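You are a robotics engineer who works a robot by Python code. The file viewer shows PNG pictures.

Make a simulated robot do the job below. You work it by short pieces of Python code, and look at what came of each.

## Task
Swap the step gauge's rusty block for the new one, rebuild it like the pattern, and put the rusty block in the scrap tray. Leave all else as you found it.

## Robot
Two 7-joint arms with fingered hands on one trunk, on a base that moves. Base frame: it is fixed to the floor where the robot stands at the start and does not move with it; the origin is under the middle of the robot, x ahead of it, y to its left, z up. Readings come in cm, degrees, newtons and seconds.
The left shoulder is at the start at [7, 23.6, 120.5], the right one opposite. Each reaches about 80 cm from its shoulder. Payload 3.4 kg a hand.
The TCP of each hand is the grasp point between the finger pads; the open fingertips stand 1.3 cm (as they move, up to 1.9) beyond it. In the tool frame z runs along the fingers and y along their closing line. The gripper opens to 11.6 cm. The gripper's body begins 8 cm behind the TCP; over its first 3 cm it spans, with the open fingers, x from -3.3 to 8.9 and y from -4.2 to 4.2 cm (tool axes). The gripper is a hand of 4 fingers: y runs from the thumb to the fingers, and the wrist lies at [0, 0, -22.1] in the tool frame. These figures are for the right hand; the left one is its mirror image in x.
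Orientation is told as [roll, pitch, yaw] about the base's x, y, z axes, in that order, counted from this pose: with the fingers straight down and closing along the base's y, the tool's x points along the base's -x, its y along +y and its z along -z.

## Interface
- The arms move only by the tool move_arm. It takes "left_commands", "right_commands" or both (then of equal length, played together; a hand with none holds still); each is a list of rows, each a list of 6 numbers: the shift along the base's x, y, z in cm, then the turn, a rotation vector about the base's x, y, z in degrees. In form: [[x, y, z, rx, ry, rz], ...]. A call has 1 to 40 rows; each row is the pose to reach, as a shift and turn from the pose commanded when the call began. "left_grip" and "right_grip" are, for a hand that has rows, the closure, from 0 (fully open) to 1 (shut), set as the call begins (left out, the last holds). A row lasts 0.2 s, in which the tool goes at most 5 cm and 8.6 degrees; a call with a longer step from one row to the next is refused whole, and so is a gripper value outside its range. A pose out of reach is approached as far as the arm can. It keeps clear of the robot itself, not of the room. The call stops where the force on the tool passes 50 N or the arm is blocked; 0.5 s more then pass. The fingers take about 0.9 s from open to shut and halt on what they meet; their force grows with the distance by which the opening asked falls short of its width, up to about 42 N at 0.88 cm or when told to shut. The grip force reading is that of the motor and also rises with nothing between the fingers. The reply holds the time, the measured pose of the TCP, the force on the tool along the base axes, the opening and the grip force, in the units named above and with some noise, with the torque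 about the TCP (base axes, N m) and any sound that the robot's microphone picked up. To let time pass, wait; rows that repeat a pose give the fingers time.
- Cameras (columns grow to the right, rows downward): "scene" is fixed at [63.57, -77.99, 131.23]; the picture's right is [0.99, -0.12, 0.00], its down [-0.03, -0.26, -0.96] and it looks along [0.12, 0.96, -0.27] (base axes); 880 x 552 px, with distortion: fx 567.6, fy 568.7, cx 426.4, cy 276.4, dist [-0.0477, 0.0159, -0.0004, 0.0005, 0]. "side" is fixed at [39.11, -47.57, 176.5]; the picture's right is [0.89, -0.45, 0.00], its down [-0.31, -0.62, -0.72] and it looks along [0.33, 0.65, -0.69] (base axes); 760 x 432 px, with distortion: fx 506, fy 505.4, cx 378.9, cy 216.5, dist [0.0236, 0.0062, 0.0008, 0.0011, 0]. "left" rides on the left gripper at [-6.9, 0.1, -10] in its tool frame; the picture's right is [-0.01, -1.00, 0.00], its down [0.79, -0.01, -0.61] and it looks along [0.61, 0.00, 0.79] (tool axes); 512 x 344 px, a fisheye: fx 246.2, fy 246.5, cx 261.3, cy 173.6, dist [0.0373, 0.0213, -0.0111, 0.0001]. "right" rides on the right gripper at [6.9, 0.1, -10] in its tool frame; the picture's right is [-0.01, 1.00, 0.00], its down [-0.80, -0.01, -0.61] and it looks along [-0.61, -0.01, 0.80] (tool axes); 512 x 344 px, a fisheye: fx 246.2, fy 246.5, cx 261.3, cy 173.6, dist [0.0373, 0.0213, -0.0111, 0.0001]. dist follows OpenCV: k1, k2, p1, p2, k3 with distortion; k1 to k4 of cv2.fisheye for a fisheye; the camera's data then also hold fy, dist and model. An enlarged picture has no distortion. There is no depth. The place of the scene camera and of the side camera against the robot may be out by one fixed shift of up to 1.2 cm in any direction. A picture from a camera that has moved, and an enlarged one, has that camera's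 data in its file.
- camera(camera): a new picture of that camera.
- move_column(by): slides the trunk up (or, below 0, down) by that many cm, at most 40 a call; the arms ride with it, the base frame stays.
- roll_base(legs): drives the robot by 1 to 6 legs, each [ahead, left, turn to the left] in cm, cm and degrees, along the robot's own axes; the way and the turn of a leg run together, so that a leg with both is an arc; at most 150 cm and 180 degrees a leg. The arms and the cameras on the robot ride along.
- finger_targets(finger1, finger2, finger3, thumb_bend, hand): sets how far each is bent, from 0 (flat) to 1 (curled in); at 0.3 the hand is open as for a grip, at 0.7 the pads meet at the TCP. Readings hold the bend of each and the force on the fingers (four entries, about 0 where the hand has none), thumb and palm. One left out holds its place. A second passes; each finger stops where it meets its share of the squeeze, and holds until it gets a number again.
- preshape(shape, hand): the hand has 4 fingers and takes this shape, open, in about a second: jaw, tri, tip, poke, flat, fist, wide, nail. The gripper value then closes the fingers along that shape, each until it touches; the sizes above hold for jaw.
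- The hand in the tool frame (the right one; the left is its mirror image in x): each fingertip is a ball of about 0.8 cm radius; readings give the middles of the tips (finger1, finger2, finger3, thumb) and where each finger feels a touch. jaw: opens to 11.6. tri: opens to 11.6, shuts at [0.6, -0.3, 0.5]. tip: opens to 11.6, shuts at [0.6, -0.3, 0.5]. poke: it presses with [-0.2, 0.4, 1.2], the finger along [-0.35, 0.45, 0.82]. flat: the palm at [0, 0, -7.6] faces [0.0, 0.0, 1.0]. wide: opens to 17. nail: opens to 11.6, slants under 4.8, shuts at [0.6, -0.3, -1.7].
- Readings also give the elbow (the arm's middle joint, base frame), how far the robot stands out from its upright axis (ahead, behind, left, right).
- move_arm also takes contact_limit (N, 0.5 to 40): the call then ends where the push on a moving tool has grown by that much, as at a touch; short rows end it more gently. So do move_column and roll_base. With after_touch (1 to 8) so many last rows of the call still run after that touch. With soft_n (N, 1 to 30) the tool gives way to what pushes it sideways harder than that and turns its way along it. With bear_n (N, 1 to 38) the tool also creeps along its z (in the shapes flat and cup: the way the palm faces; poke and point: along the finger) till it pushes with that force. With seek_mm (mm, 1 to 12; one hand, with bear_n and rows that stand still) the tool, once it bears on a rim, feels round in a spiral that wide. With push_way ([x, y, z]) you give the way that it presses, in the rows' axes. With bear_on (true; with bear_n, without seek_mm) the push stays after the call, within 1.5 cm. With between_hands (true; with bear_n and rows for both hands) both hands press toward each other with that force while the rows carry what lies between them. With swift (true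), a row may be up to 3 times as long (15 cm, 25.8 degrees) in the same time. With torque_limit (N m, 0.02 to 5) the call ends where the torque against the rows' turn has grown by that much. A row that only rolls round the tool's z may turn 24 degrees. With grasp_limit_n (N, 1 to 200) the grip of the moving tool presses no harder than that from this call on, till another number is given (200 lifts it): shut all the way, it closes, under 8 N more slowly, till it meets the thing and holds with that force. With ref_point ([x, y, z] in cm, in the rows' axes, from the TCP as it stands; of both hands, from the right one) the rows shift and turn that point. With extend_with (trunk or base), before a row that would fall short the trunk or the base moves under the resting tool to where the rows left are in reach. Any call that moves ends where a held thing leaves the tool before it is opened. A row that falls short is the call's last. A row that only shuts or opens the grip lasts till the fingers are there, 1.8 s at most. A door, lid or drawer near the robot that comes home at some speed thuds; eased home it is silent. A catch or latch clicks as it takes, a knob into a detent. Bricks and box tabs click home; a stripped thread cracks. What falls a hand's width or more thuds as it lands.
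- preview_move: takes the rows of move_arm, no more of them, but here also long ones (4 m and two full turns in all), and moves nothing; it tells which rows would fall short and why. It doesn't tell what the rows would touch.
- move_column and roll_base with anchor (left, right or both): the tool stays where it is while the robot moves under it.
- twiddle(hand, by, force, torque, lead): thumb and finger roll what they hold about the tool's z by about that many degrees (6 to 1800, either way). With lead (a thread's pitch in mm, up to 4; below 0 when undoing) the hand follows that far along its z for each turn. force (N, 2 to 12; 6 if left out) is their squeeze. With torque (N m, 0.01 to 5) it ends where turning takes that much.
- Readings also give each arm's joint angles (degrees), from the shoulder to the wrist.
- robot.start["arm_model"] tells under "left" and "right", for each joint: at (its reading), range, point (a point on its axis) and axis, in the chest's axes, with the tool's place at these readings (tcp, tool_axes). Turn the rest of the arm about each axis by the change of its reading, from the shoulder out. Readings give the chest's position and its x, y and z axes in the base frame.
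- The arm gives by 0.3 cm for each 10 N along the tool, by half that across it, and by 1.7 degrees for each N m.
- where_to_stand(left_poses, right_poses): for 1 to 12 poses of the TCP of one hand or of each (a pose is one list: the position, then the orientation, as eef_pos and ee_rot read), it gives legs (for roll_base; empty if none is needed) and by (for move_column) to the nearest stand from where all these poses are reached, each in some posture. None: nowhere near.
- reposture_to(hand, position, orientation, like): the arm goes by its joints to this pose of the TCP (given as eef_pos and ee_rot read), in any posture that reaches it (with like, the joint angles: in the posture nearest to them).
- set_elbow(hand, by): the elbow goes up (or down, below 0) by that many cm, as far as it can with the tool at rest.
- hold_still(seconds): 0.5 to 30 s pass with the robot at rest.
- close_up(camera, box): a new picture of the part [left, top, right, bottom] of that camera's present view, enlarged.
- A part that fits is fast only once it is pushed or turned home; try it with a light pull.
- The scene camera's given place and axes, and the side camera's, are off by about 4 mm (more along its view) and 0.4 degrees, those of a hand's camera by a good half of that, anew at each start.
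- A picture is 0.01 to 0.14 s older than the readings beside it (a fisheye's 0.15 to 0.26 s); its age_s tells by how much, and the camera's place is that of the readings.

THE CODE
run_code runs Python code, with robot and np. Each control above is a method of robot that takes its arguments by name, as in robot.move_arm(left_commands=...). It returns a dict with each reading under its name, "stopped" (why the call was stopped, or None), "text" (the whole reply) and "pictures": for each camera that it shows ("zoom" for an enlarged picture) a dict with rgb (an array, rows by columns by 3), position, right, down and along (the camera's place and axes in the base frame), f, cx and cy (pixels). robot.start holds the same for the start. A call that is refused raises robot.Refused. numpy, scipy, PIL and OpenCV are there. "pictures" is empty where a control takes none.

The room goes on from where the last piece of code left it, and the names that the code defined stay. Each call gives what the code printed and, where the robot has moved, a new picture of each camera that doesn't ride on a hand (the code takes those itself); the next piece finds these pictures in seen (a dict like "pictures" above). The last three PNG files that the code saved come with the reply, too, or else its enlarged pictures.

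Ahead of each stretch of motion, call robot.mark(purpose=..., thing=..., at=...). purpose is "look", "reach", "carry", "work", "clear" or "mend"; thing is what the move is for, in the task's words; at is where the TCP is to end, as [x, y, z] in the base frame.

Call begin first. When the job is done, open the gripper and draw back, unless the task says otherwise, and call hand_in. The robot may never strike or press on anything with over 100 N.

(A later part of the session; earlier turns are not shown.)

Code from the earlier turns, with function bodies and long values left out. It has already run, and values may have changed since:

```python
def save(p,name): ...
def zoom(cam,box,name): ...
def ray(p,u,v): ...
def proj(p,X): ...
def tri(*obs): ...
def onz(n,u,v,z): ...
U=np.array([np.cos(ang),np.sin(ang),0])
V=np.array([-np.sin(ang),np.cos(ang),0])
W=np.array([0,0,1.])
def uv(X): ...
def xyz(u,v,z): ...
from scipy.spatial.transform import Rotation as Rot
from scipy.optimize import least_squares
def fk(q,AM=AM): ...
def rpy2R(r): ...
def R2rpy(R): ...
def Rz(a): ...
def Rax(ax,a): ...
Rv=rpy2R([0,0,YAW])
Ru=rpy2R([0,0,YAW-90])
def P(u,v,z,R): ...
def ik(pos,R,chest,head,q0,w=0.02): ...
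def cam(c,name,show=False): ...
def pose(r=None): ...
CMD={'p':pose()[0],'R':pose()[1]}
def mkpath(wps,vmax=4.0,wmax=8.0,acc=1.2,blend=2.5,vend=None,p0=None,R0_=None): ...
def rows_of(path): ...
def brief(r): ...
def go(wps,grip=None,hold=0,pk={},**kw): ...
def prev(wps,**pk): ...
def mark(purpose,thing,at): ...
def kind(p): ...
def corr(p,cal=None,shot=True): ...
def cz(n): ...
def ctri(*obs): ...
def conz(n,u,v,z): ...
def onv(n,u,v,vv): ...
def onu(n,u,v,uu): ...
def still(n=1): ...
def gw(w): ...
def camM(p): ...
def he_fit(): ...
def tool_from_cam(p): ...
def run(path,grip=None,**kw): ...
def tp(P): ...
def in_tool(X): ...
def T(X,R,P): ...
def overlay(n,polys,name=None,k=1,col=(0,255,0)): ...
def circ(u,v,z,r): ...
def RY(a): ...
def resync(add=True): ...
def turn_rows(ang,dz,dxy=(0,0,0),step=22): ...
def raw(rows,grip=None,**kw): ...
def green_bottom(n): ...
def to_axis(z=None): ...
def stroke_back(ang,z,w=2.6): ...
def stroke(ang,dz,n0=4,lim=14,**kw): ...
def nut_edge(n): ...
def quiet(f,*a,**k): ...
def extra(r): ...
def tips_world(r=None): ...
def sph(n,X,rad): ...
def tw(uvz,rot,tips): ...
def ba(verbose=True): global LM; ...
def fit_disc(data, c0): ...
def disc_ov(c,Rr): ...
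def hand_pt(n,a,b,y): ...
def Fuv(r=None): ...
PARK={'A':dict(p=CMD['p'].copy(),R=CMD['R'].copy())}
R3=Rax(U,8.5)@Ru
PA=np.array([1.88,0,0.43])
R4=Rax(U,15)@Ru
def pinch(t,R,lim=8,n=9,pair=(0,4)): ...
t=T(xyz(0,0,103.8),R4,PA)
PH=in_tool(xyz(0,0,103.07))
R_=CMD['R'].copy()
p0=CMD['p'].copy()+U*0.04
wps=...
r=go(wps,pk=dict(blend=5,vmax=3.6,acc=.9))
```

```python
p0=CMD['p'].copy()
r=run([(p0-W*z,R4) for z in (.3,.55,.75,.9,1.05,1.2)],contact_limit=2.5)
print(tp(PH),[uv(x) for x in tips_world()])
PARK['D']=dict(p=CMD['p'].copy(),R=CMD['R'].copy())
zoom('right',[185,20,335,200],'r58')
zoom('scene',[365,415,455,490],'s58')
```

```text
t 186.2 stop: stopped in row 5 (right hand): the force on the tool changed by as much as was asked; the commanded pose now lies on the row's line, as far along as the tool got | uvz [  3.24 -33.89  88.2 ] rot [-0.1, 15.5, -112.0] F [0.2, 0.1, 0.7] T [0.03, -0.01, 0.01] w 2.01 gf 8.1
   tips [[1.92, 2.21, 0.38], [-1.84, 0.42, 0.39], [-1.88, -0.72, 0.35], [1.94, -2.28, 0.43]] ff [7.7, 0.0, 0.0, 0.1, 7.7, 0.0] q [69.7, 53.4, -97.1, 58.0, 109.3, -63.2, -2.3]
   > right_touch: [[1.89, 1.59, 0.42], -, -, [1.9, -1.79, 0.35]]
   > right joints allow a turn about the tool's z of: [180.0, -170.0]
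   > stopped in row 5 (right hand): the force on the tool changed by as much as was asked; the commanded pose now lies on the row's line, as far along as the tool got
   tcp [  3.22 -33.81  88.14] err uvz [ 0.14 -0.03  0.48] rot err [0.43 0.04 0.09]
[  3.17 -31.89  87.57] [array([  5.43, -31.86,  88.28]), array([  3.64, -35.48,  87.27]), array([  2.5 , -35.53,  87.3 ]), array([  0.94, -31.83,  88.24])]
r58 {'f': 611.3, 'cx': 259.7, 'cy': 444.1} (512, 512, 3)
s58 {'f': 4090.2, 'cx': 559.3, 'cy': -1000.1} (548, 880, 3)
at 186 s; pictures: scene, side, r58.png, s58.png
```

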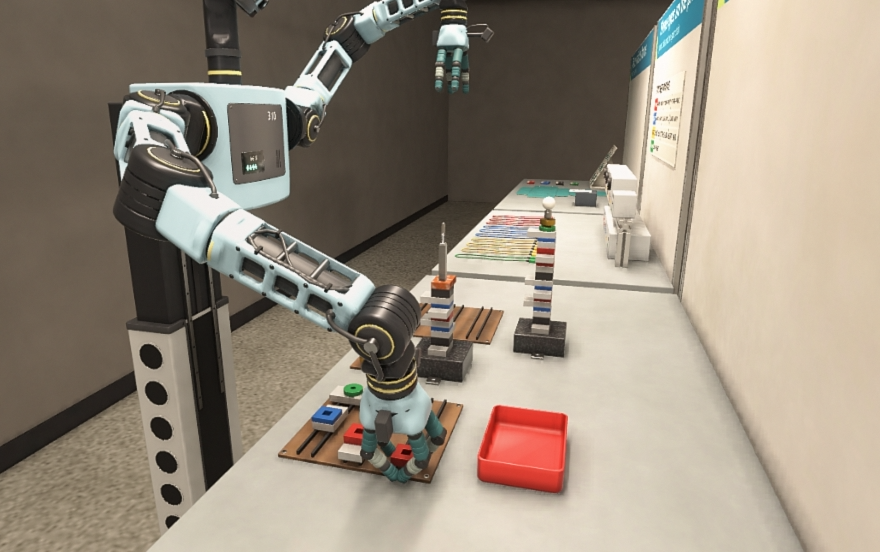

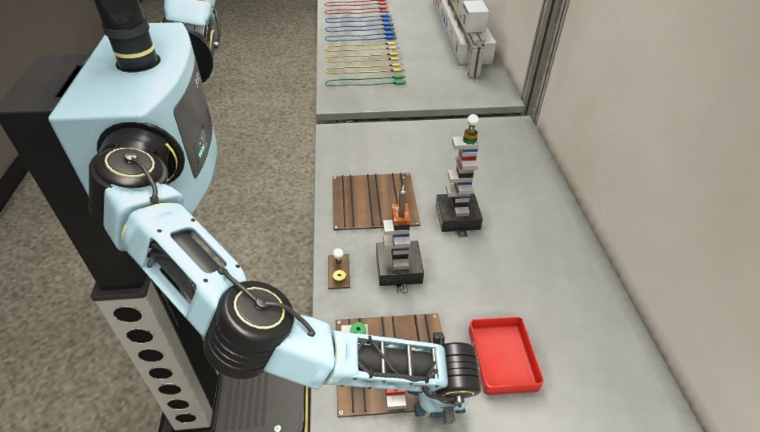

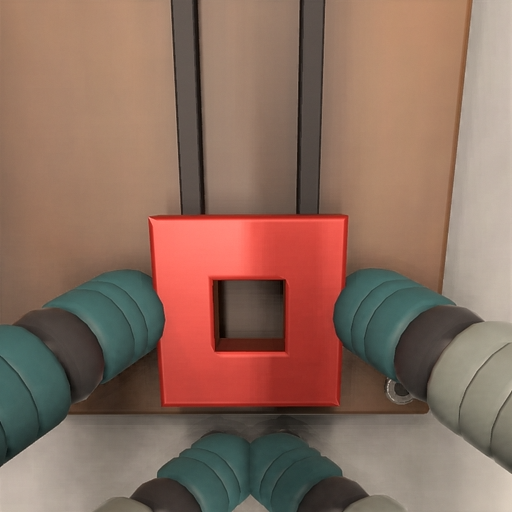

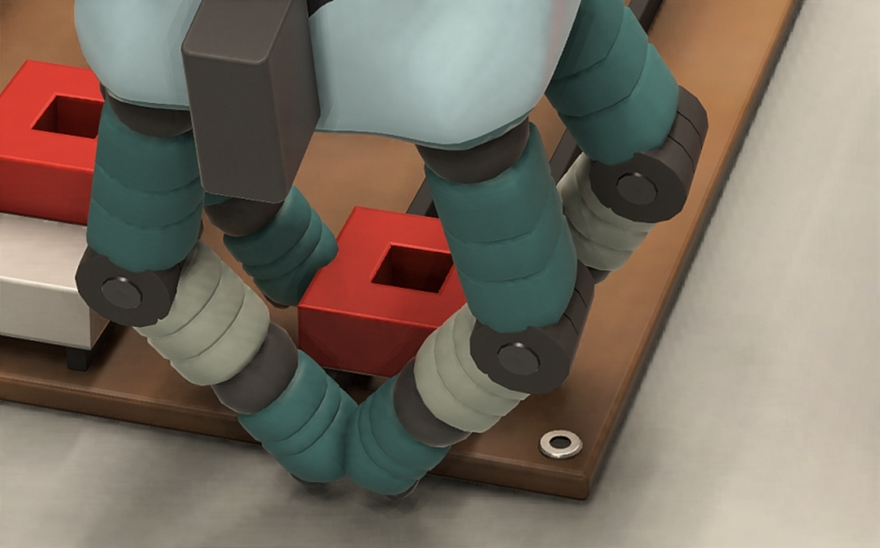

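```python
mark('clear',"step gauge's lower red spacer",CMD['p']+W*3)
r=run(still(1),grip=gw(4.6))
p0=CMD['p'].copy()
R5=Rax(U,-9)@RY(90)
print(R5[:,2]@V,R5[:,0]@V)
wps=[(p0+W*3.5,R4,2.0),(xyz(1,-27,102),Rax(U,10)@RY(-50)),(xyz(0,-14,114),RY(20)),(T(xyz(0,0,117),R5,PA),Rax(U,-7)@RY(80)),(T(xyz(0,1.1,112),R5,PA),R5),(T(xyz(0,1.1,105.3),R5,PA),R5,2.2)]
print(len(mkpath(wps,blend=4)));prev(wps,blend=4)
mark('reach',"rusty block",T(xyz(0,1.1,102.45),R5,PA))
r=go(wps,pk=dict(blend=4),hold=1)
print(tp(PA),'stud in tool',in_tool(xyz(0,0,113.46)))
zoom('right',[185,20,335,200],'r59')
zoom('scene',[390,185,490,305],'s59')
```

```text
t 188.0 stop: None | uvz [  3.24 -33.85  88.2 ] rot [-0.1, 15.4, -112.0] F [-0.1, -0.4, 0.3] T [0.01, 0.01, 0.01] w 4.61 gf 0.1
   tips [[1.93, 3.08, 0.44], [-1.92, 3.1, 0.54], [-1.89, -3.14, 0.45], [1.93, -3.15, 0.49]] ff [0.0, 0.0, 0.1, 0.0, 0.0, 0.0] q [69.7, 53.5, -97.1, 58.2, 109.2, -63.1, -2.2]
   > right_mean force: [-0.05, -0.05, 0.09]
   > right joints allow a turn about the tool's z of: [180.0, -170.0]
   tcp [  3.22 -33.77  88.14] err uvz [-0.    0.04  0.  ] rot err [-0.07 -0.01 -0.  ]
-0.15643446504023087 -0.9876883405951378
30
every row is in reach
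right fingertips at the last pose, as now bent (base frame): [[75.9, 21.8, 105.3], [77.3, 25.3, 104.7], [83.1, 23.0, 104.8], [81.6, 19.5, 105.3]]
t 195.4 stop: None | uvz [ -0.14   3.07 105.57] rot [0.0, 8.9, 67.8] F [-0.2, -0.2, -0.5] T [0.03, -0.01, 0.01] w 4.61 gf 0.1
   tips [[1.93, 3.08, 0.44], [-1.92, 3.1, 0.54], [-1.89, -3.14, 0.45], [1.93, -3.15, 0.49]] ff [0.0, 0.0, 0.0, 0.1, 0.1, 0.0] q [92.0, 9.0, -96.2, 76.2, 90.0, -92.9, -112.2]
   > right joints allow a turn about the tool's z of: [280.0, -60.0]
   tcp [ -0.11   3.11 105.57] err uvz [-0.11  0.09  0.14] rot err [ 0.05  0.11 -0.11]
[ -0.11   1.19 105.44] stud in tool [ 4.299 -0.099 -7.308]
r59 {'f': 611.3, 'cx': 259.7, 'cy': 444.1} (512, 512, 3)
s59 {'f': 2595.4, 'cx': 377.6, 'cy': 417.6} (548, 880, 3)
at 195 s; pictures: scene, side, r59.png, s59.png
```

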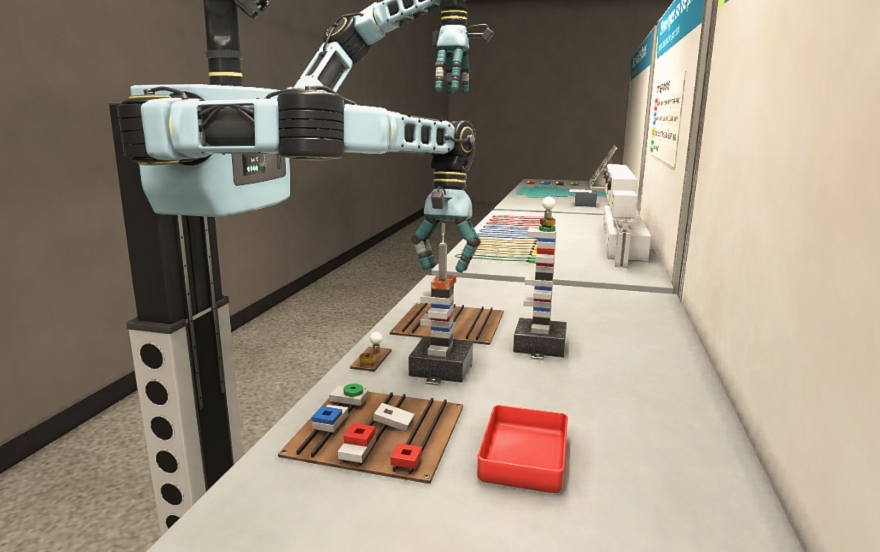

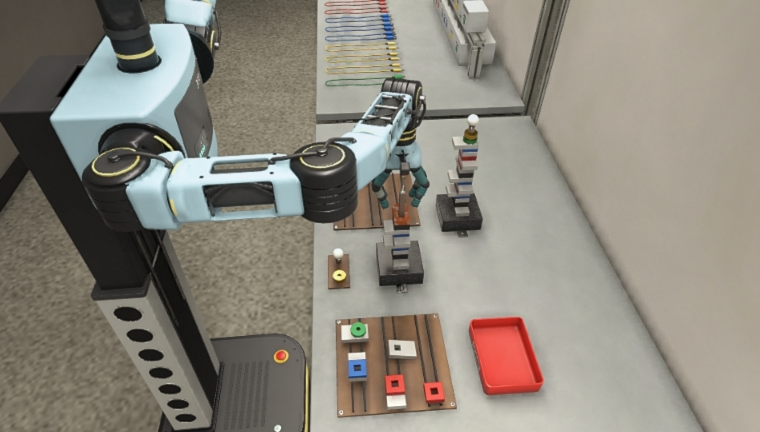

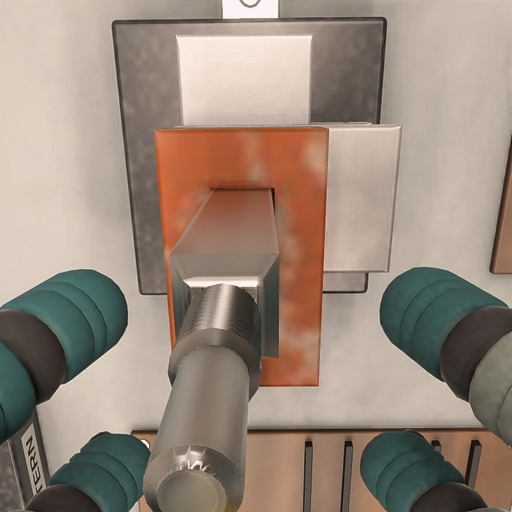

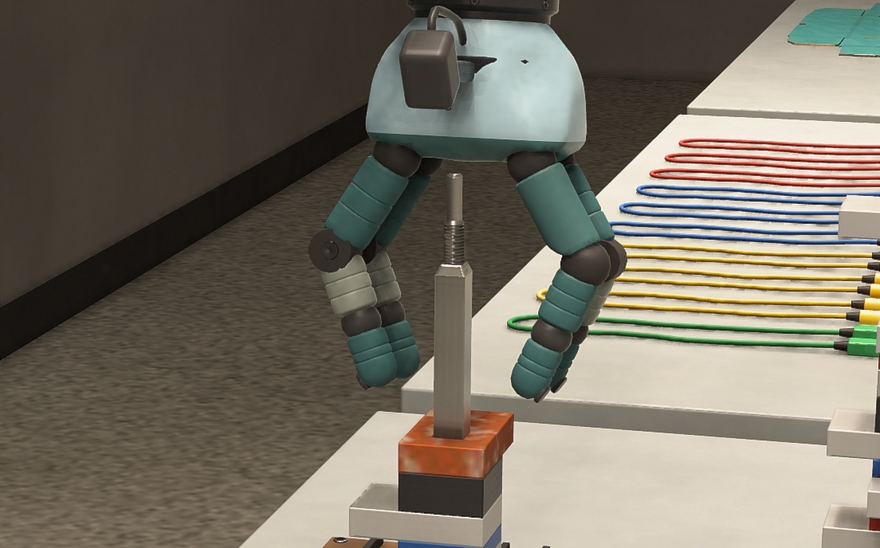

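```python
t=T(xyz(0,1.1,102.5),R5,PA)
r=run(mkpath([(t,R5)],vmax=0.5),contact_limit=3)
assert not r['stopped']
print(tp(PA))
r=pinch(t,R5)
PH=in_tool(xyz(0,0,101.87));print('hole bottom in tool',PH,tp(PA),'stud',in_tool(xyz(0,0,113.46)))
zoom('right',[185,20,335,200],'r60')
zoom('scene',[410,255,475,310],'s60')
p0=CMD['p'].copy();R_=CMD['R'].copy()
mark('carry',"rusty block",xyz(15.5,-25.5,88))
r=run([(p0+W*z,R_) for z in (.15,.45,.9,1.4,1.9,2.4,2.9,3.4)],contact_limit=5)
print(Fuv())
zoom('right',[185,20,335,200],'r61')
zoom('scene',[410,240,475,295],'s61')
```

```text
t 197.2 stop: None | uvz [ -0.14   3.01 102.63] rot [0.1, 9.0, 67.8] F [0.3, 0.3, 0.1] T [0.0, -0.04, 0.0] w 4.61 gf 0.0
   tips [[1.93, 3.08, 0.44], [-1.92, 3.1, 0.54], [-1.89, -3.14, 0.45], [1.93, -3.15, 0.49]] ff [0.1, 0.0, 0.0, 0.0, 0.0, 0.0] q [89.1, 8.6, -97.6, 75.2, 87.7, -90.5, -112.4]
   > right joints allow a turn about the tool's z of: [280.0, -50.0]
   tcp [ -0.1    3.06 102.65] err uvz [-0.1   0.04  0.02] rot err [ 0.    0.15 -0.15]
[ -0.1    1.14 102.52]
t 199.6 stop: None | uvz [  0.03   2.92 102.55] rot [0.1, 8.9, 67.8] F [0.3, 0.1, -0.2] T [-0.02, 0.0, 0.04] w 2.0 gf 7.9
   tips [[1.89, 2.22, 0.42], [-1.83, 0.61, 0.39], [-1.85, -0.6, 0.39], [1.94, -2.25, 0.42]] ff [7.1, 0.0, 0.0, 0.0, 7.5, 0.0] q [89.0, 8.6, -97.7, 75.0, 87.6, -90.3, -112.5]
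   > right_mean force: [0.25, -0.05, 0.24]
   > right_touch: [[1.97, 1.73, 0.38], -, -, [1.98, -1.73, 0.41]]
   > right joints allow a turn about the tool's z of: [280.0, -50.0]
   tcp [ -0.01   2.9  102.53] err uvz [-0.01 -0.13 -0.1 ] rot err [ 0.02  0.14 -0.13]
hole bottom in tool [ 2.759 -0.022  1.104] [ -0.02   0.97 102.4 ] stud [  4.567   0.006 -10.344]
r60 {'f': 611.3, 'cx': 259.7, 'cy': 444.1} (512, 512, 3)
s60 {'f': 5664.0, 'cx': 279.3, 'cy': 213.4} (548, 880, 3)
t 201.7 stop: None | uvz [  0.06   2.95 105.78] rot [0.1, 8.9, 67.8] F [-0.5, 0.3, -0.9] T [0.0, 0.0, 0.0] w 1.99 gf 8.3
   tips [[1.98, 2.18, 0.55], [-1.83, 0.61, 0.39], [-1.85, -0.6, 0.39], [1.94, -2.25, 0.42]] ff [7.4, 0.1, 0.1, 0.1, 7.5, 0.0] q [92.5, 8.9, -96.4, 75.6, 90.5, -92.9, -112.7]
   > right_touch: [[1.95, 1.68, 0.48], -, -, [1.81, -1.61, 0.43]]
   > right joints allow a turn about the tool's z of: [280.0, -50.0]
   tcp [  0.08   2.97 105.87] err uvz [ 0.09  0.07 -0.06] rot err [ 0.07 -0.01  0.  ]
[-0.58  0.09 -0.9 ]
r61 {'f': 611.3, 'cx': 259.7, 'cy': 444.1} (512, 512, 3)
s61 {'f': 5664.0, 'cx': 279.3, 'cy': 363.0} (548, 880, 3)
at 202 s; pictures: scene, side, s60.png, r61.png, s61.png
```

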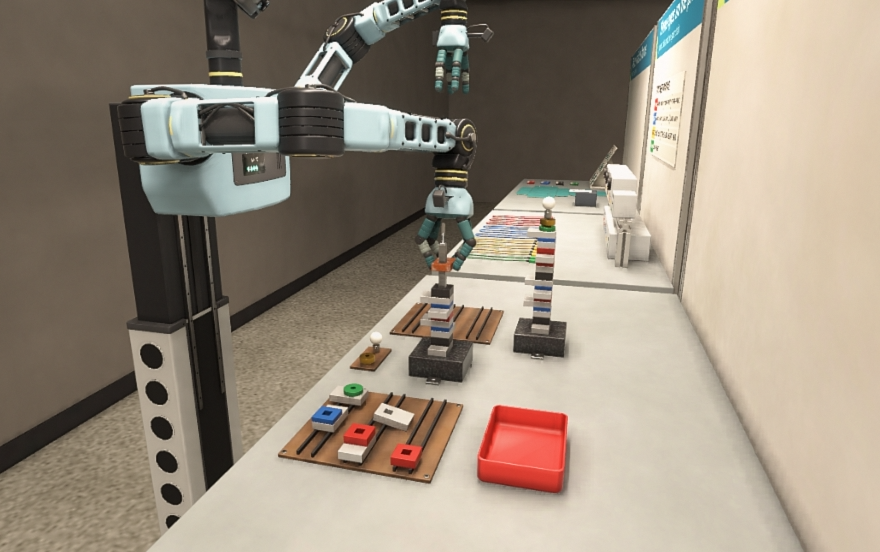

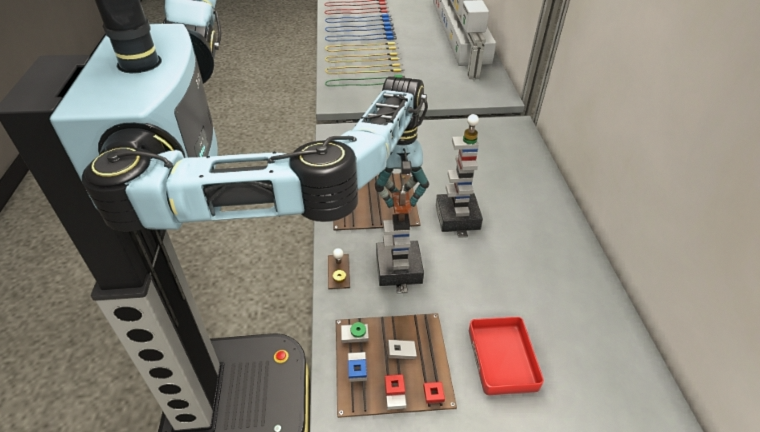

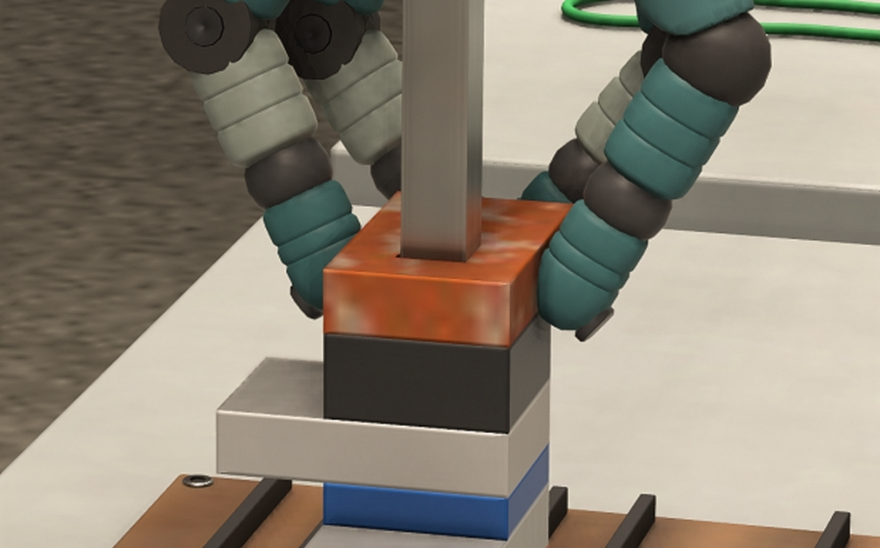

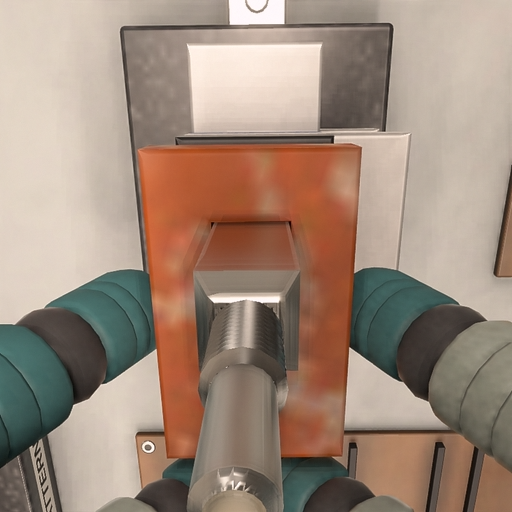

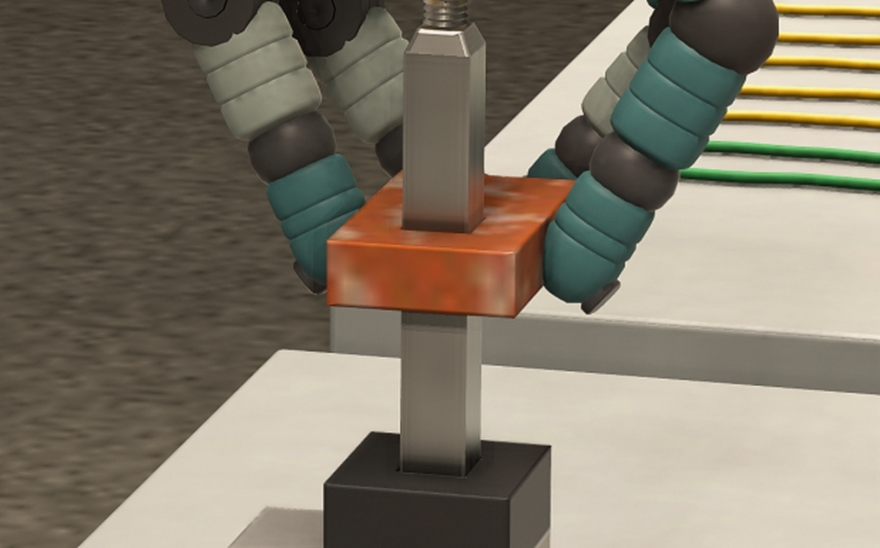

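```python
p0=CMD['p'].copy()-U*0.04
r=run([(p0+W*z,R5) for z in np.arange(.5,9.1,.5)],contact_limit=4)
assert not r['stopped']
print(Fuv(),tp(PH))
zoom('right',[185,20,335,200],'r62')
zoom('scene',[465,395,585,500],'s62')
zoom('side',[455,308,555,402],'d62')
for th in (18,24,28):
    R6=Rax(V,-th)@Rv
    print(th);prev([(T(xyz(0,1.1,117),R5,PA),R5),(T(xyz(10,-18,112),Rax(V,-15)@RY(20),PA),Rax(V,-15)@RY(20)),(T(xyz(17.0,-25.5,98),R6,PA),R6),(T(xyz(17.0,-25.5,86.8),R6,PA),R6)],blend=5)
```

```text
t 205.8 stop: None | uvz [  0.02   2.79 114.84] rot [-0.3, 8.8, 68.2] F [-0.9, -0.8, -2.0] T [0.09, -0.02, 0.02] w 1.99 gf 7.5
   tips [[1.98, 2.18, 0.55], [-1.83, 0.61, 0.39], [-1.85, -0.6, 0.39], [1.94, -2.25, 0.42]] ff [7.6, 0.0, 0.0, 0.1, 7.5, 0.1] q [100.6, 9.2, -90.9, 75.0, 96.0, -101.3, -114.2]
   > right_touch: [[1.92, 1.7, 0.52], -, -, [1.94, -1.65, 0.46]]
   > right joints allow a turn about the tool's z of: [290.0, -50.0]
   tcp [  0.     2.87 114.86] err uvz [-0.04 -0.1  -0.01] rot err [ 0.18 -0.28  0.32]
[-0.53 -1.08 -2.  ] [  0.04  -0.02 114.19]
r62 {'f': 611.3, 'cx': 259.7, 'cy': 444.1} (512, 512, 3)
s62 {'f': 2911.3, 'cx': -70.3, 'cy': -608.7} (548, 880, 3)
d62 {'f': 2344.7, 'cx': -201.3, 'cy': -422.2} (434, 760, 3)
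18
every row is in reach
right fingertips at the last pose, as now bent (base frame): [[85.5, -8.3, 86.8], [88.2, -11.2, 88.1], [87.8, -12.3, 88.1], [83.8, -12.5, 86.9]]
24
every row is in reach
right fingertips at the last pose, as now bent (base frame): [[85.5, -8.3, 86.8], [88.1, -11.1, 88.4], [87.6, -12.2, 88.4], [83.8, -12.5, 86.9]]
28
every row is in reach
right fingertips at the last pose, as now bent (base frame): [[85.5, -8.3, 86.8], [88.0, -11.1, 88.7], [87.5, -12.2, 88.7], [83.8, -12.5, 86.9]]
at 206 s; pictures: scene, side, r62.png, s62.png, d62.png
```

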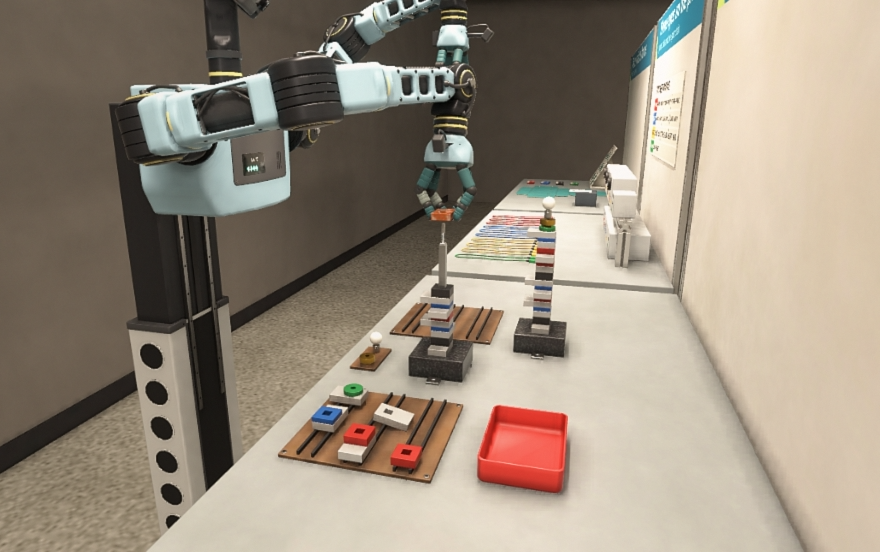

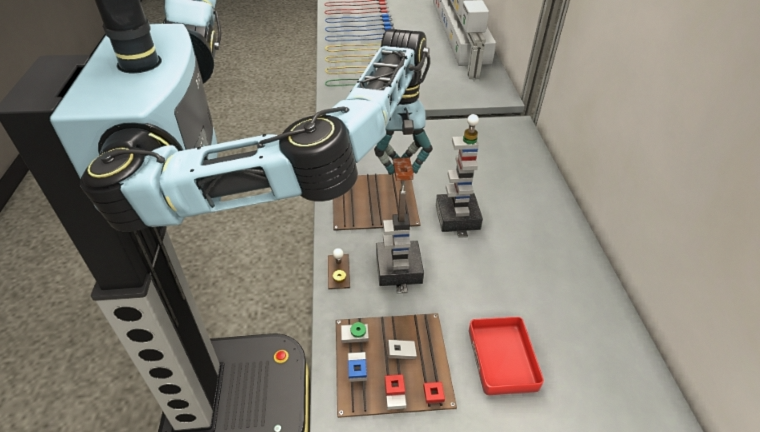

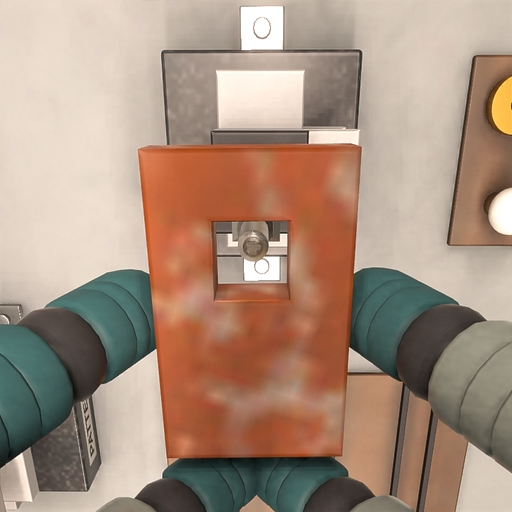

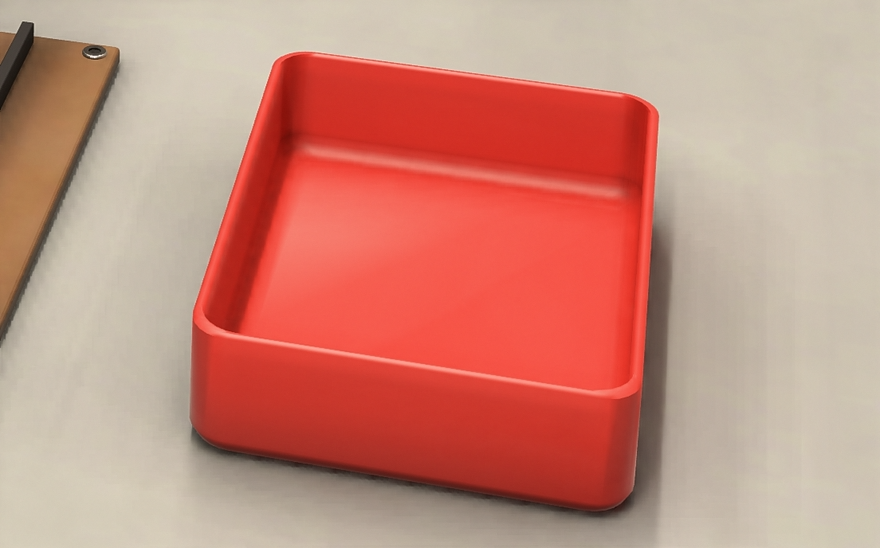

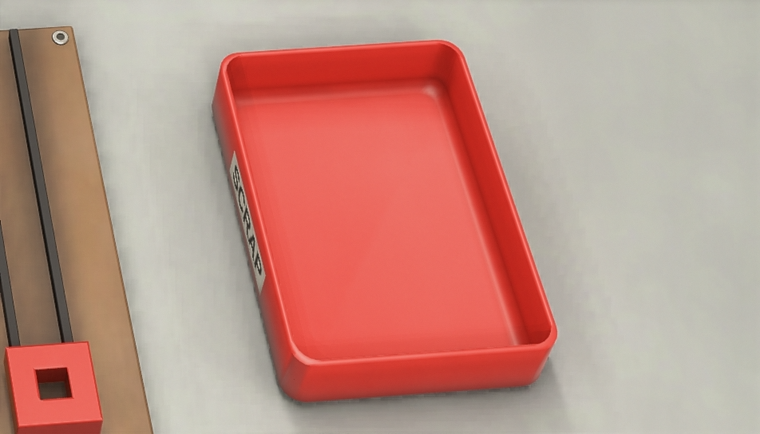

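```python
cs=[ctri(('s62',*a),('d62',*b)) for a,b in [((283,56),(226,58)),((650,100),(455,46)),((632,392),(552,342)),((202,325),(297,362))]]
print(cs)
cu=np.mean([c[0][0] for c in cs]);cv_=np.mean([c[0][1] for c in cs]);print(cu,cv_)
R6=Rax(V,-18)@Rv;Rm=Rax(V,-10)@RY(25)
wps=[(T(xyz(0,1.0,117.3),R5,PA),R5,2),(T(xyz(9,-16,113),Rm,PA),Rm),(T(xyz(17.3,cv_,99),R6,PA),R6),(T(xyz(17.3,cv_,88.9),R6,PA),R6,2.5)]
mark('carry',"rusty block",T(xyz(17.3,cv_,87),R6,PA))
r=go(wps,pk=dict(blend=5,vmax=3.4,acc=.9))
print(tp(PA))
zoom('right',[150,10,370,220],'r63')
zoom('scene',[465,385,585,500],'s63')
```

```text
[(array([ 12.81, -17.88,  89.32]), [0.1, 0.1]), (array([ 23.22, -18.04,  89.47]), [0.05, 0.05]), (array([ 23.2 , -32.19,  89.3 ]), [0.11, 0.11]), (array([ 12.75, -32.25,  89.32]), [0.11, 0.11])]
17.995 -25.09
t 211.6 stop: None | uvz [ 18.81 -24.98  89.79] rot [-0.1, -17.7, -22.3] F [-0.9, -0.1, -1.3] T [0.0, -0.03, 0.02] w 1.99 gf 8.1
   tips [[1.98, 2.18, 0.55], [-1.83, 0.61, 0.39], [-1.85, -0.6, 0.39], [1.94, -2.25, 0.42]] ff [7.5, 0.1, 0.1, 0.0, 7.6, 0.0] q [71.3, 22.3, -92.0, 30.6, 85.0, -52.8, -78.4]
   > right_touch: [[1.91, 1.7, 0.45], -, -, [1.91, -1.7, 0.43]]
   > right joints allow a turn about the tool's z of: [250.0, -90.0]
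   tcp [ 18.75 -24.96  89.8 ] err uvz [-0.2   0.13 -0.09] rot err [-0.11  0.26 -0.3 ]
[ 17.09 -24.96  88.82]
r63 {'f': 465.0, 'cx': 259.2, 'cy': 399.3} (512, 512, 3)
s63 {'f': 2662.0, 'cx': -26.6, 'cy': -509.5} (548, 880, 3)
at 212 s; pictures: scene, side, r63.png, s63.png
```

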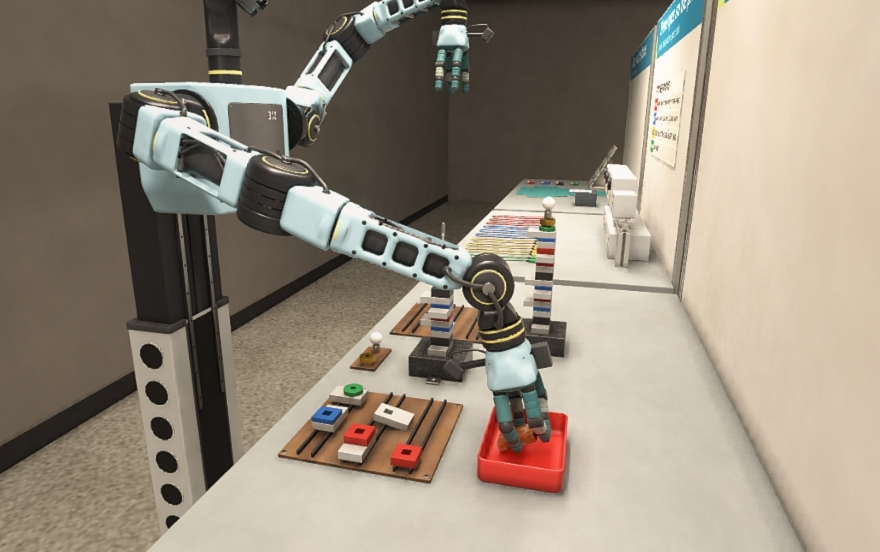

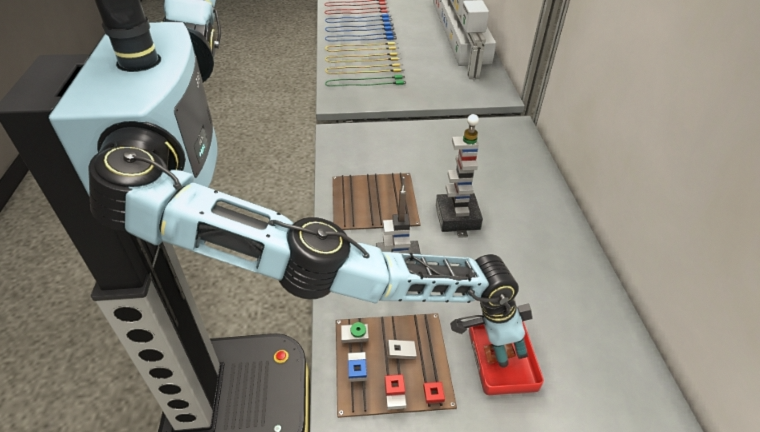

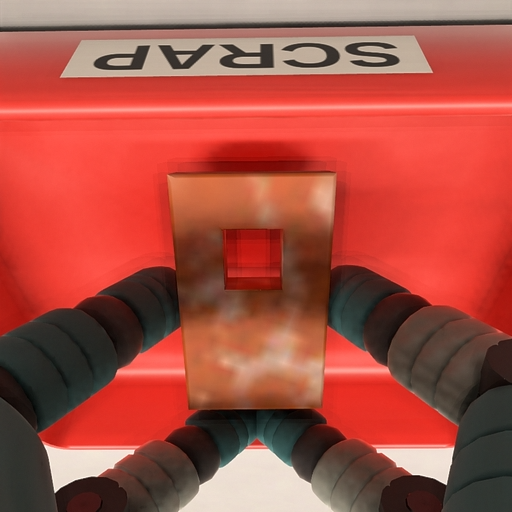

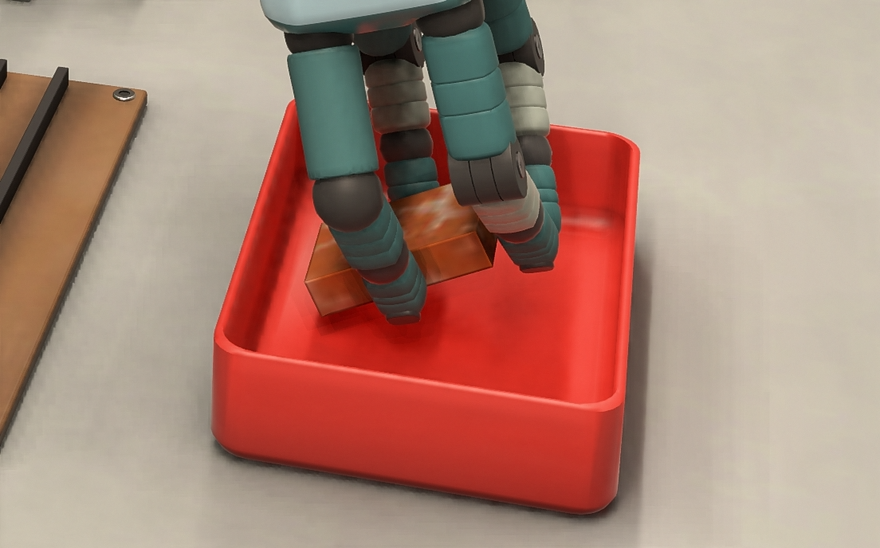

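```python
r=run([(T(xyz(17.3,-25.0,z),R6,PA),R6) for z in (88.4,87.9,87.5,87.2,86.95,86.75,86.6)],contact_limit=3)
print(tp(PA))
zoom('scene',[465,385,585,500],'s64')
assert r['stopped'] and tp(PA)[2]<87.9
mark('clear',"rusty block",CMD['p']+W*6)
r=run(still(1),grip=gw(4.6))
p0=CMD['p'].copy()
Rn_=Rz(-0.5)@Rax(V,11.65)@Rv
nn=-Rn_[:,2];nx=-Rn_[:,0]
top=np.mean([LM[k] for k in('nA','nB','nC','nD')],0)
tN=top-nx*0.4-nn*0.45+nn*0.47
print(uv(top),uv(tN))
wps=[(p0+W*6,R6,2.5),(xyz(7,-23.5,99),Rv),(tN+nn*7,Rn_),(tN+nn*2.2,Rn_,2.0)]
prev(wps,blend=4)
mark('reach',"new block",tN)
r=go(wps,pk=dict(blend=4),hold=1)
zoom('right',[185,65,335,235],'r65')
zoom('scene',[465,385,585,500],'s65')
```

```text
t 213.3 stop: stopped in row 6 (right hand): the force on the tool changed by as much as was asked; the commanded pose now lies on the row's line, as far along as the tool got | uvz [ 19.16 -25.06  88.41] rot [-0.1, -18.2, -21.8] F [-0.4, 0.4, -1.2] T [0.05, 0.01, -0.01] w 1.99 gf 8.3
   tips [[1.98, 2.18, 0.55], [-1.83, 0.61, 0.39], [-1.85, -0.6, 0.39], [1.94, -2.25, 0.42]] ff [7.9, 0.0, 0.1, 0.0, 7.8, 0.1] q [68.5, 13.1, -83.2, 13.1, 83.4, -51.6, -89.7]
   > right_touch: [[1.87, 1.7, 0.53], -, -, [1.9, -1.63, 0.36]]
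   > right hand out of reach, approached as far as the arm can: row 6 (row 6: the arm is stretched; short by 0.3 cm and 0.0 degrees)
   > right joints allow a turn about the tool's z of: [260.0, -80.0]
   > stopped in row 6 (right hand): the force on the tool changed by as much as was asked; the commanded pose now lies on the row's line, as far along as the tool got
   tcp [ 19.14 -25.05  88.38] err uvz [ 0.18 -0.05  0.79] rot err [-0.03 -0.18  0.27]
[ 17.48 -25.06  87.39]
s64 {'f': 2662.0, 'cx': -26.6, 'cy': -509.5} (548, 880, 3)
t 214.4 stop: None | uvz [ 19.18 -25.07  88.45] rot [0.0, -18.4, -21.8] F [-0.1, 0.0, 0.0] T [-0.02, 0.07, 0.0] w 4.68 gf 0.1
   tips [[1.94, 3.17, 0.37], [-1.89, 3.0, 0.59], [-1.91, -3.0, 0.32], [1.93, -3.2, 0.51]] ff [0.1, 0.0, 0.0, 0.0, 0.1, 0.1] q [68.5, 13.1, -83.3, 13.1, 83.4, -51.5, -89.7]
   > right_mean force: [-0.25, 0.17, -0.4]
   > right joints allow a turn about the tool's z of: [260.0, -80.0]
   tcp [ 19.16 -25.07  88.42] err uvz [ 0.02 -0.01  0.04] rot err [ 0.01 -0.14  0.01]
[ -1.83 -22.44  88.2 ] [ -2.22 -22.43  88.3 ]
every row is in reach
right fingertips at the last pose, as now bent (base frame): [[67.8, 3.2, 90.5], [71.2, 1.6, 89.6], [68.9, -4.0, 89.7], [65.3, -2.7, 90.3]]
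t 218.4 stop: None | uvz [ -1.81 -22.39  90.45] rot [0.0, 11.5, -22.5] F [0.6, 0.7, -0.3] T [-0.01, 0.04, 0.02] w 4.65 gf 0.0
   tips [[1.88, 3.13, 0.49], [-1.87, 3.16, 0.5], [-1.91, -3.0, 0.32], [1.93, -3.2, 0.51]] ff [0.1, 0.0, 0.0, 0.0, 0.0, 0.0] q [72.3, 46.6, -95.7, 80.3, 87.8, -79.0, -54.7]
   > right joints allow a turn about the tool's z of: [220.0, -110.0]
   tcp [ -1.79 -22.35  90.49] err uvz [-0.01  0.09  0.04] rot err [ 0.09 -0.1   0.05]
r65 {'f': 689.1, 'cx': 260.0, 'cy': 331.6} (512, 512, 3)
s65 {'f': 2662.0, 'cx': -26.6, 'cy': -509.5} (548, 880, 3)
at 218 s; pictures: scene, side, s64.png, r65.png, s65.png
```

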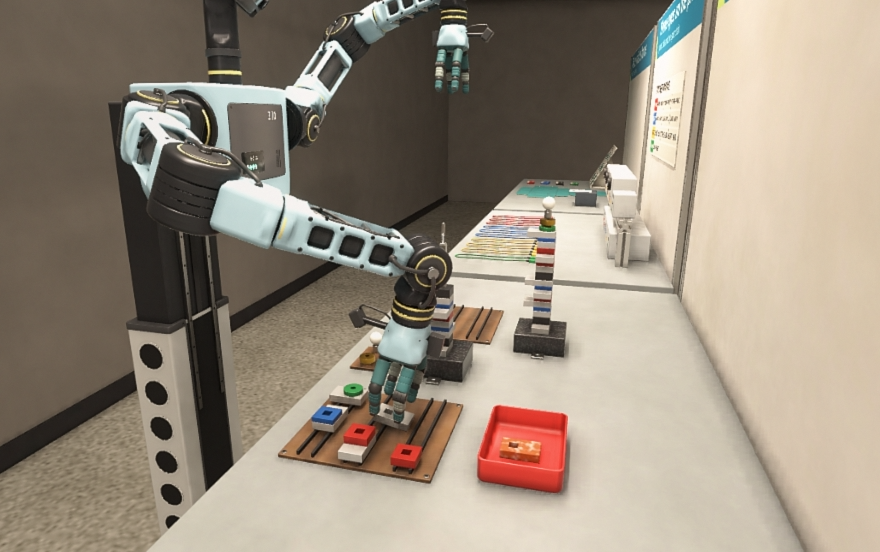

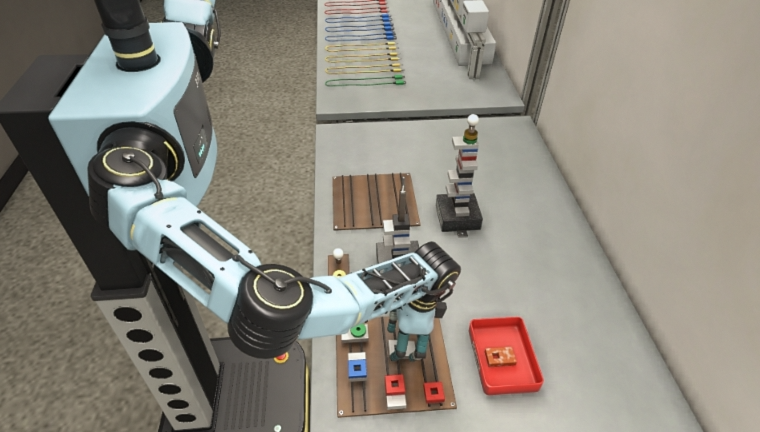

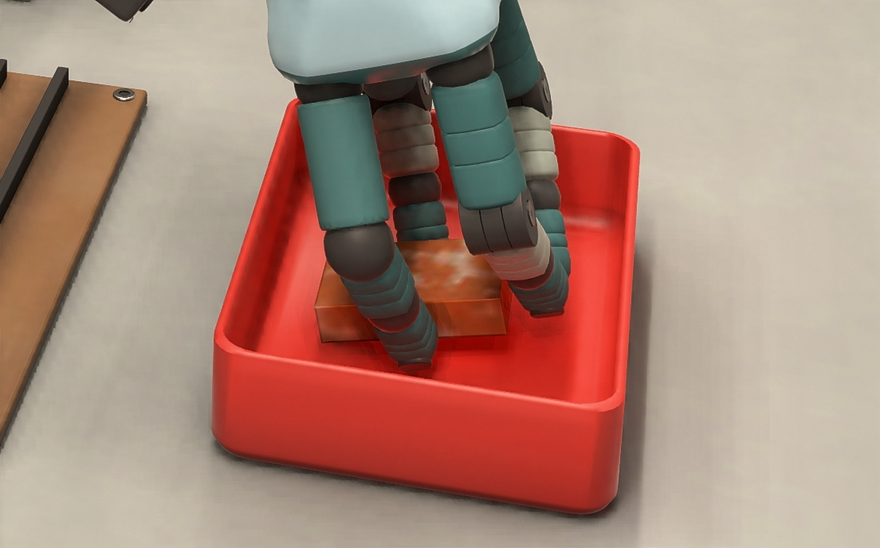

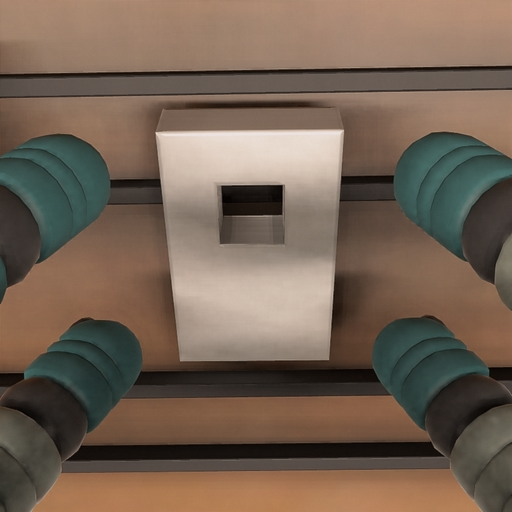

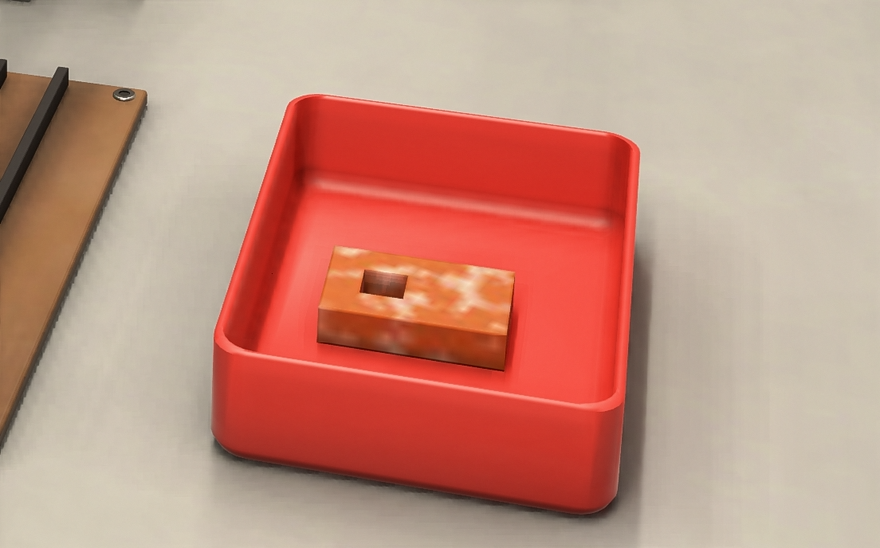

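```python
def fitpose(obs,X0,Rm0,level=False):
    # obs: (pic,u,v,point in part frame). part frame: origin hole centre at the bottom, x towards the tab, z up
    def pr(x): return X0+x[:3],(Rot.from_rotvec(x[3:],degrees=True).as_matrix())@Rm0
    def f(x):
        o,Rm=pr(x);res=[]
        for n,a,b,P_ in obs: res+=list(proj(cz(n),o+Rm@np.array(P_,float))[0]-(a,b))
        if level: res+=list((Rm[:2,2])*2000)
        return np.array(res)
    s=least_squares(f,np.zeros(6),loss='soft_l1',f_scale=1.5);o,Rm=pr(s.x)
    yaw=np.degrees(np.arctan2(Rm[:,0]@V,Rm[:,0]@U))
    print('origin',uv(o),'yaw %.1f'%yaw,'normal lean u,v %.1f %.1f'%(np.degrees(Rm[:,2]@U),np.degrees(Rm[:,2]@V)),'rms %.2f'%np.sqrt(np.mean(s.fun**2)))
    return o,Rm
RT=np.array([U,V,W]).T
H=0.64
o,Rm=fitpose([('r65',156,132,(-1.7,-1.7,1.2)),('r65',344,129,(-1.7,1.7,1.2)),('r65',180,361,(3.7,-1.7,1.2)),('r65',330,360,(3.7,1.7,1.2)),
('r65',162,109,(-1.7,-1.7,0)),('r65',340,107,(-1.7,1.7,0)),('r65',218,185,(-H,-H,1.2)),('r65',285,184,(-H,H,1.2)),('r65',221,244,(H,-H,1.2)),('r65',285,244,(H,H,1.2))],xyz(-3,-22.4,87.2),Rax(V,11.65)@RT)
print(uv(o+Rm@np.array([1,0,1.2])))
r=run(mkpath([(tN,Rn_)],vmax=0.5),contact_limit=2.5)
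r=run([(tN if not r['stopped'] else CMD['p']+W*.05,Rn_)]*5,grip=1.0,grasp_limit_n=8)
zoom('right',[185,65,335,235],'r66')
zoom('scene',[360,385,430,440],'s66')
```

```text
origin [ -2.86 -22.4   87.48] yaw -0.3 normal lean u,v 11.7 -0.2 rms 0.60
[ -1.63 -22.41  88.45]
t 220.2 stop: stopped in row 5 (right hand): the force on the tool changed by as much as was asked; the commanded pose now lies on the row's line, as far along as the tool got | uvz [ -2.11 -22.48  88.37] rot [0.0, 11.5, -22.5] F [0.1, -0.7, 1.1] T [-0.01, 0.01, 0.01] w 4.64 gf 0.0
   tips [[1.88, 3.13, 0.49], [-1.87, 3.16, 0.5], [-1.93, -3.09, 0.44], [1.93, -3.2, 0.51]] ff [0.0, 0.0, 0.0, 0.0, 0.0, 0.0] q [71.5, 45.8, -98.2, 78.7, 87.9, -75.9, -55.3]
   > right joints allow a turn about the tool's z of: [220.0, -110.0]
   > stopped in row 5 (right hand): the force on the tool changed by as much as was asked; the commanded pose now lies on the row's line, as far along as the tool got
   tcp [ -2.16 -22.49  88.41] err uvz [ 0.07 -0.06  0.12] rot err [ 0.05 -0.12  0.07]
t 221.5 stop: None | uvz [ -2.11 -22.47  88.37] rot [0.0, 11.5, -22.5] F [0.3, 0.5, 0.6] T [0.0, -0.01, -0.02] w 3.04 gf 8.1
   tips [[1.95, 2.29, 0.53], [-1.89, 2.3, 0.39], [-1.87, -2.23, 0.35], [1.92, -2.2, 0.38]] ff [6.8, 6.4, 5.7, 0.1, 7.0, 0.0] q [71.5, 45.7, -98.1, 78.7, 88.0, -75.9, -55.3]
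   > right_mean force: [0.12, -0.01, 0.17]
   > right_touch: [[1.89, 1.69, 0.57], [-1.88, 1.8, 0.46], [-1.87, -1.71, 0.39], [1.9, -1.73, 0.33]]
   > right joints allow a turn about the tool's z of: [220.0, -110.0]
   tcp [ -2.16 -22.47  88.41] err uvz [-0.    0.02 -0.05] rot err [ 0.05 -0.12  0.07]
r66 {'f': 689.1, 'cx': 260.0, 'cy': 331.6} (512, 512, 3)
s66 {'f': 5611.5, 'cx': 752.2, 'cy': -1074.0} (548, 880, 3)
at 222 s; pictures: scene, side, r66.png, s66.png
```

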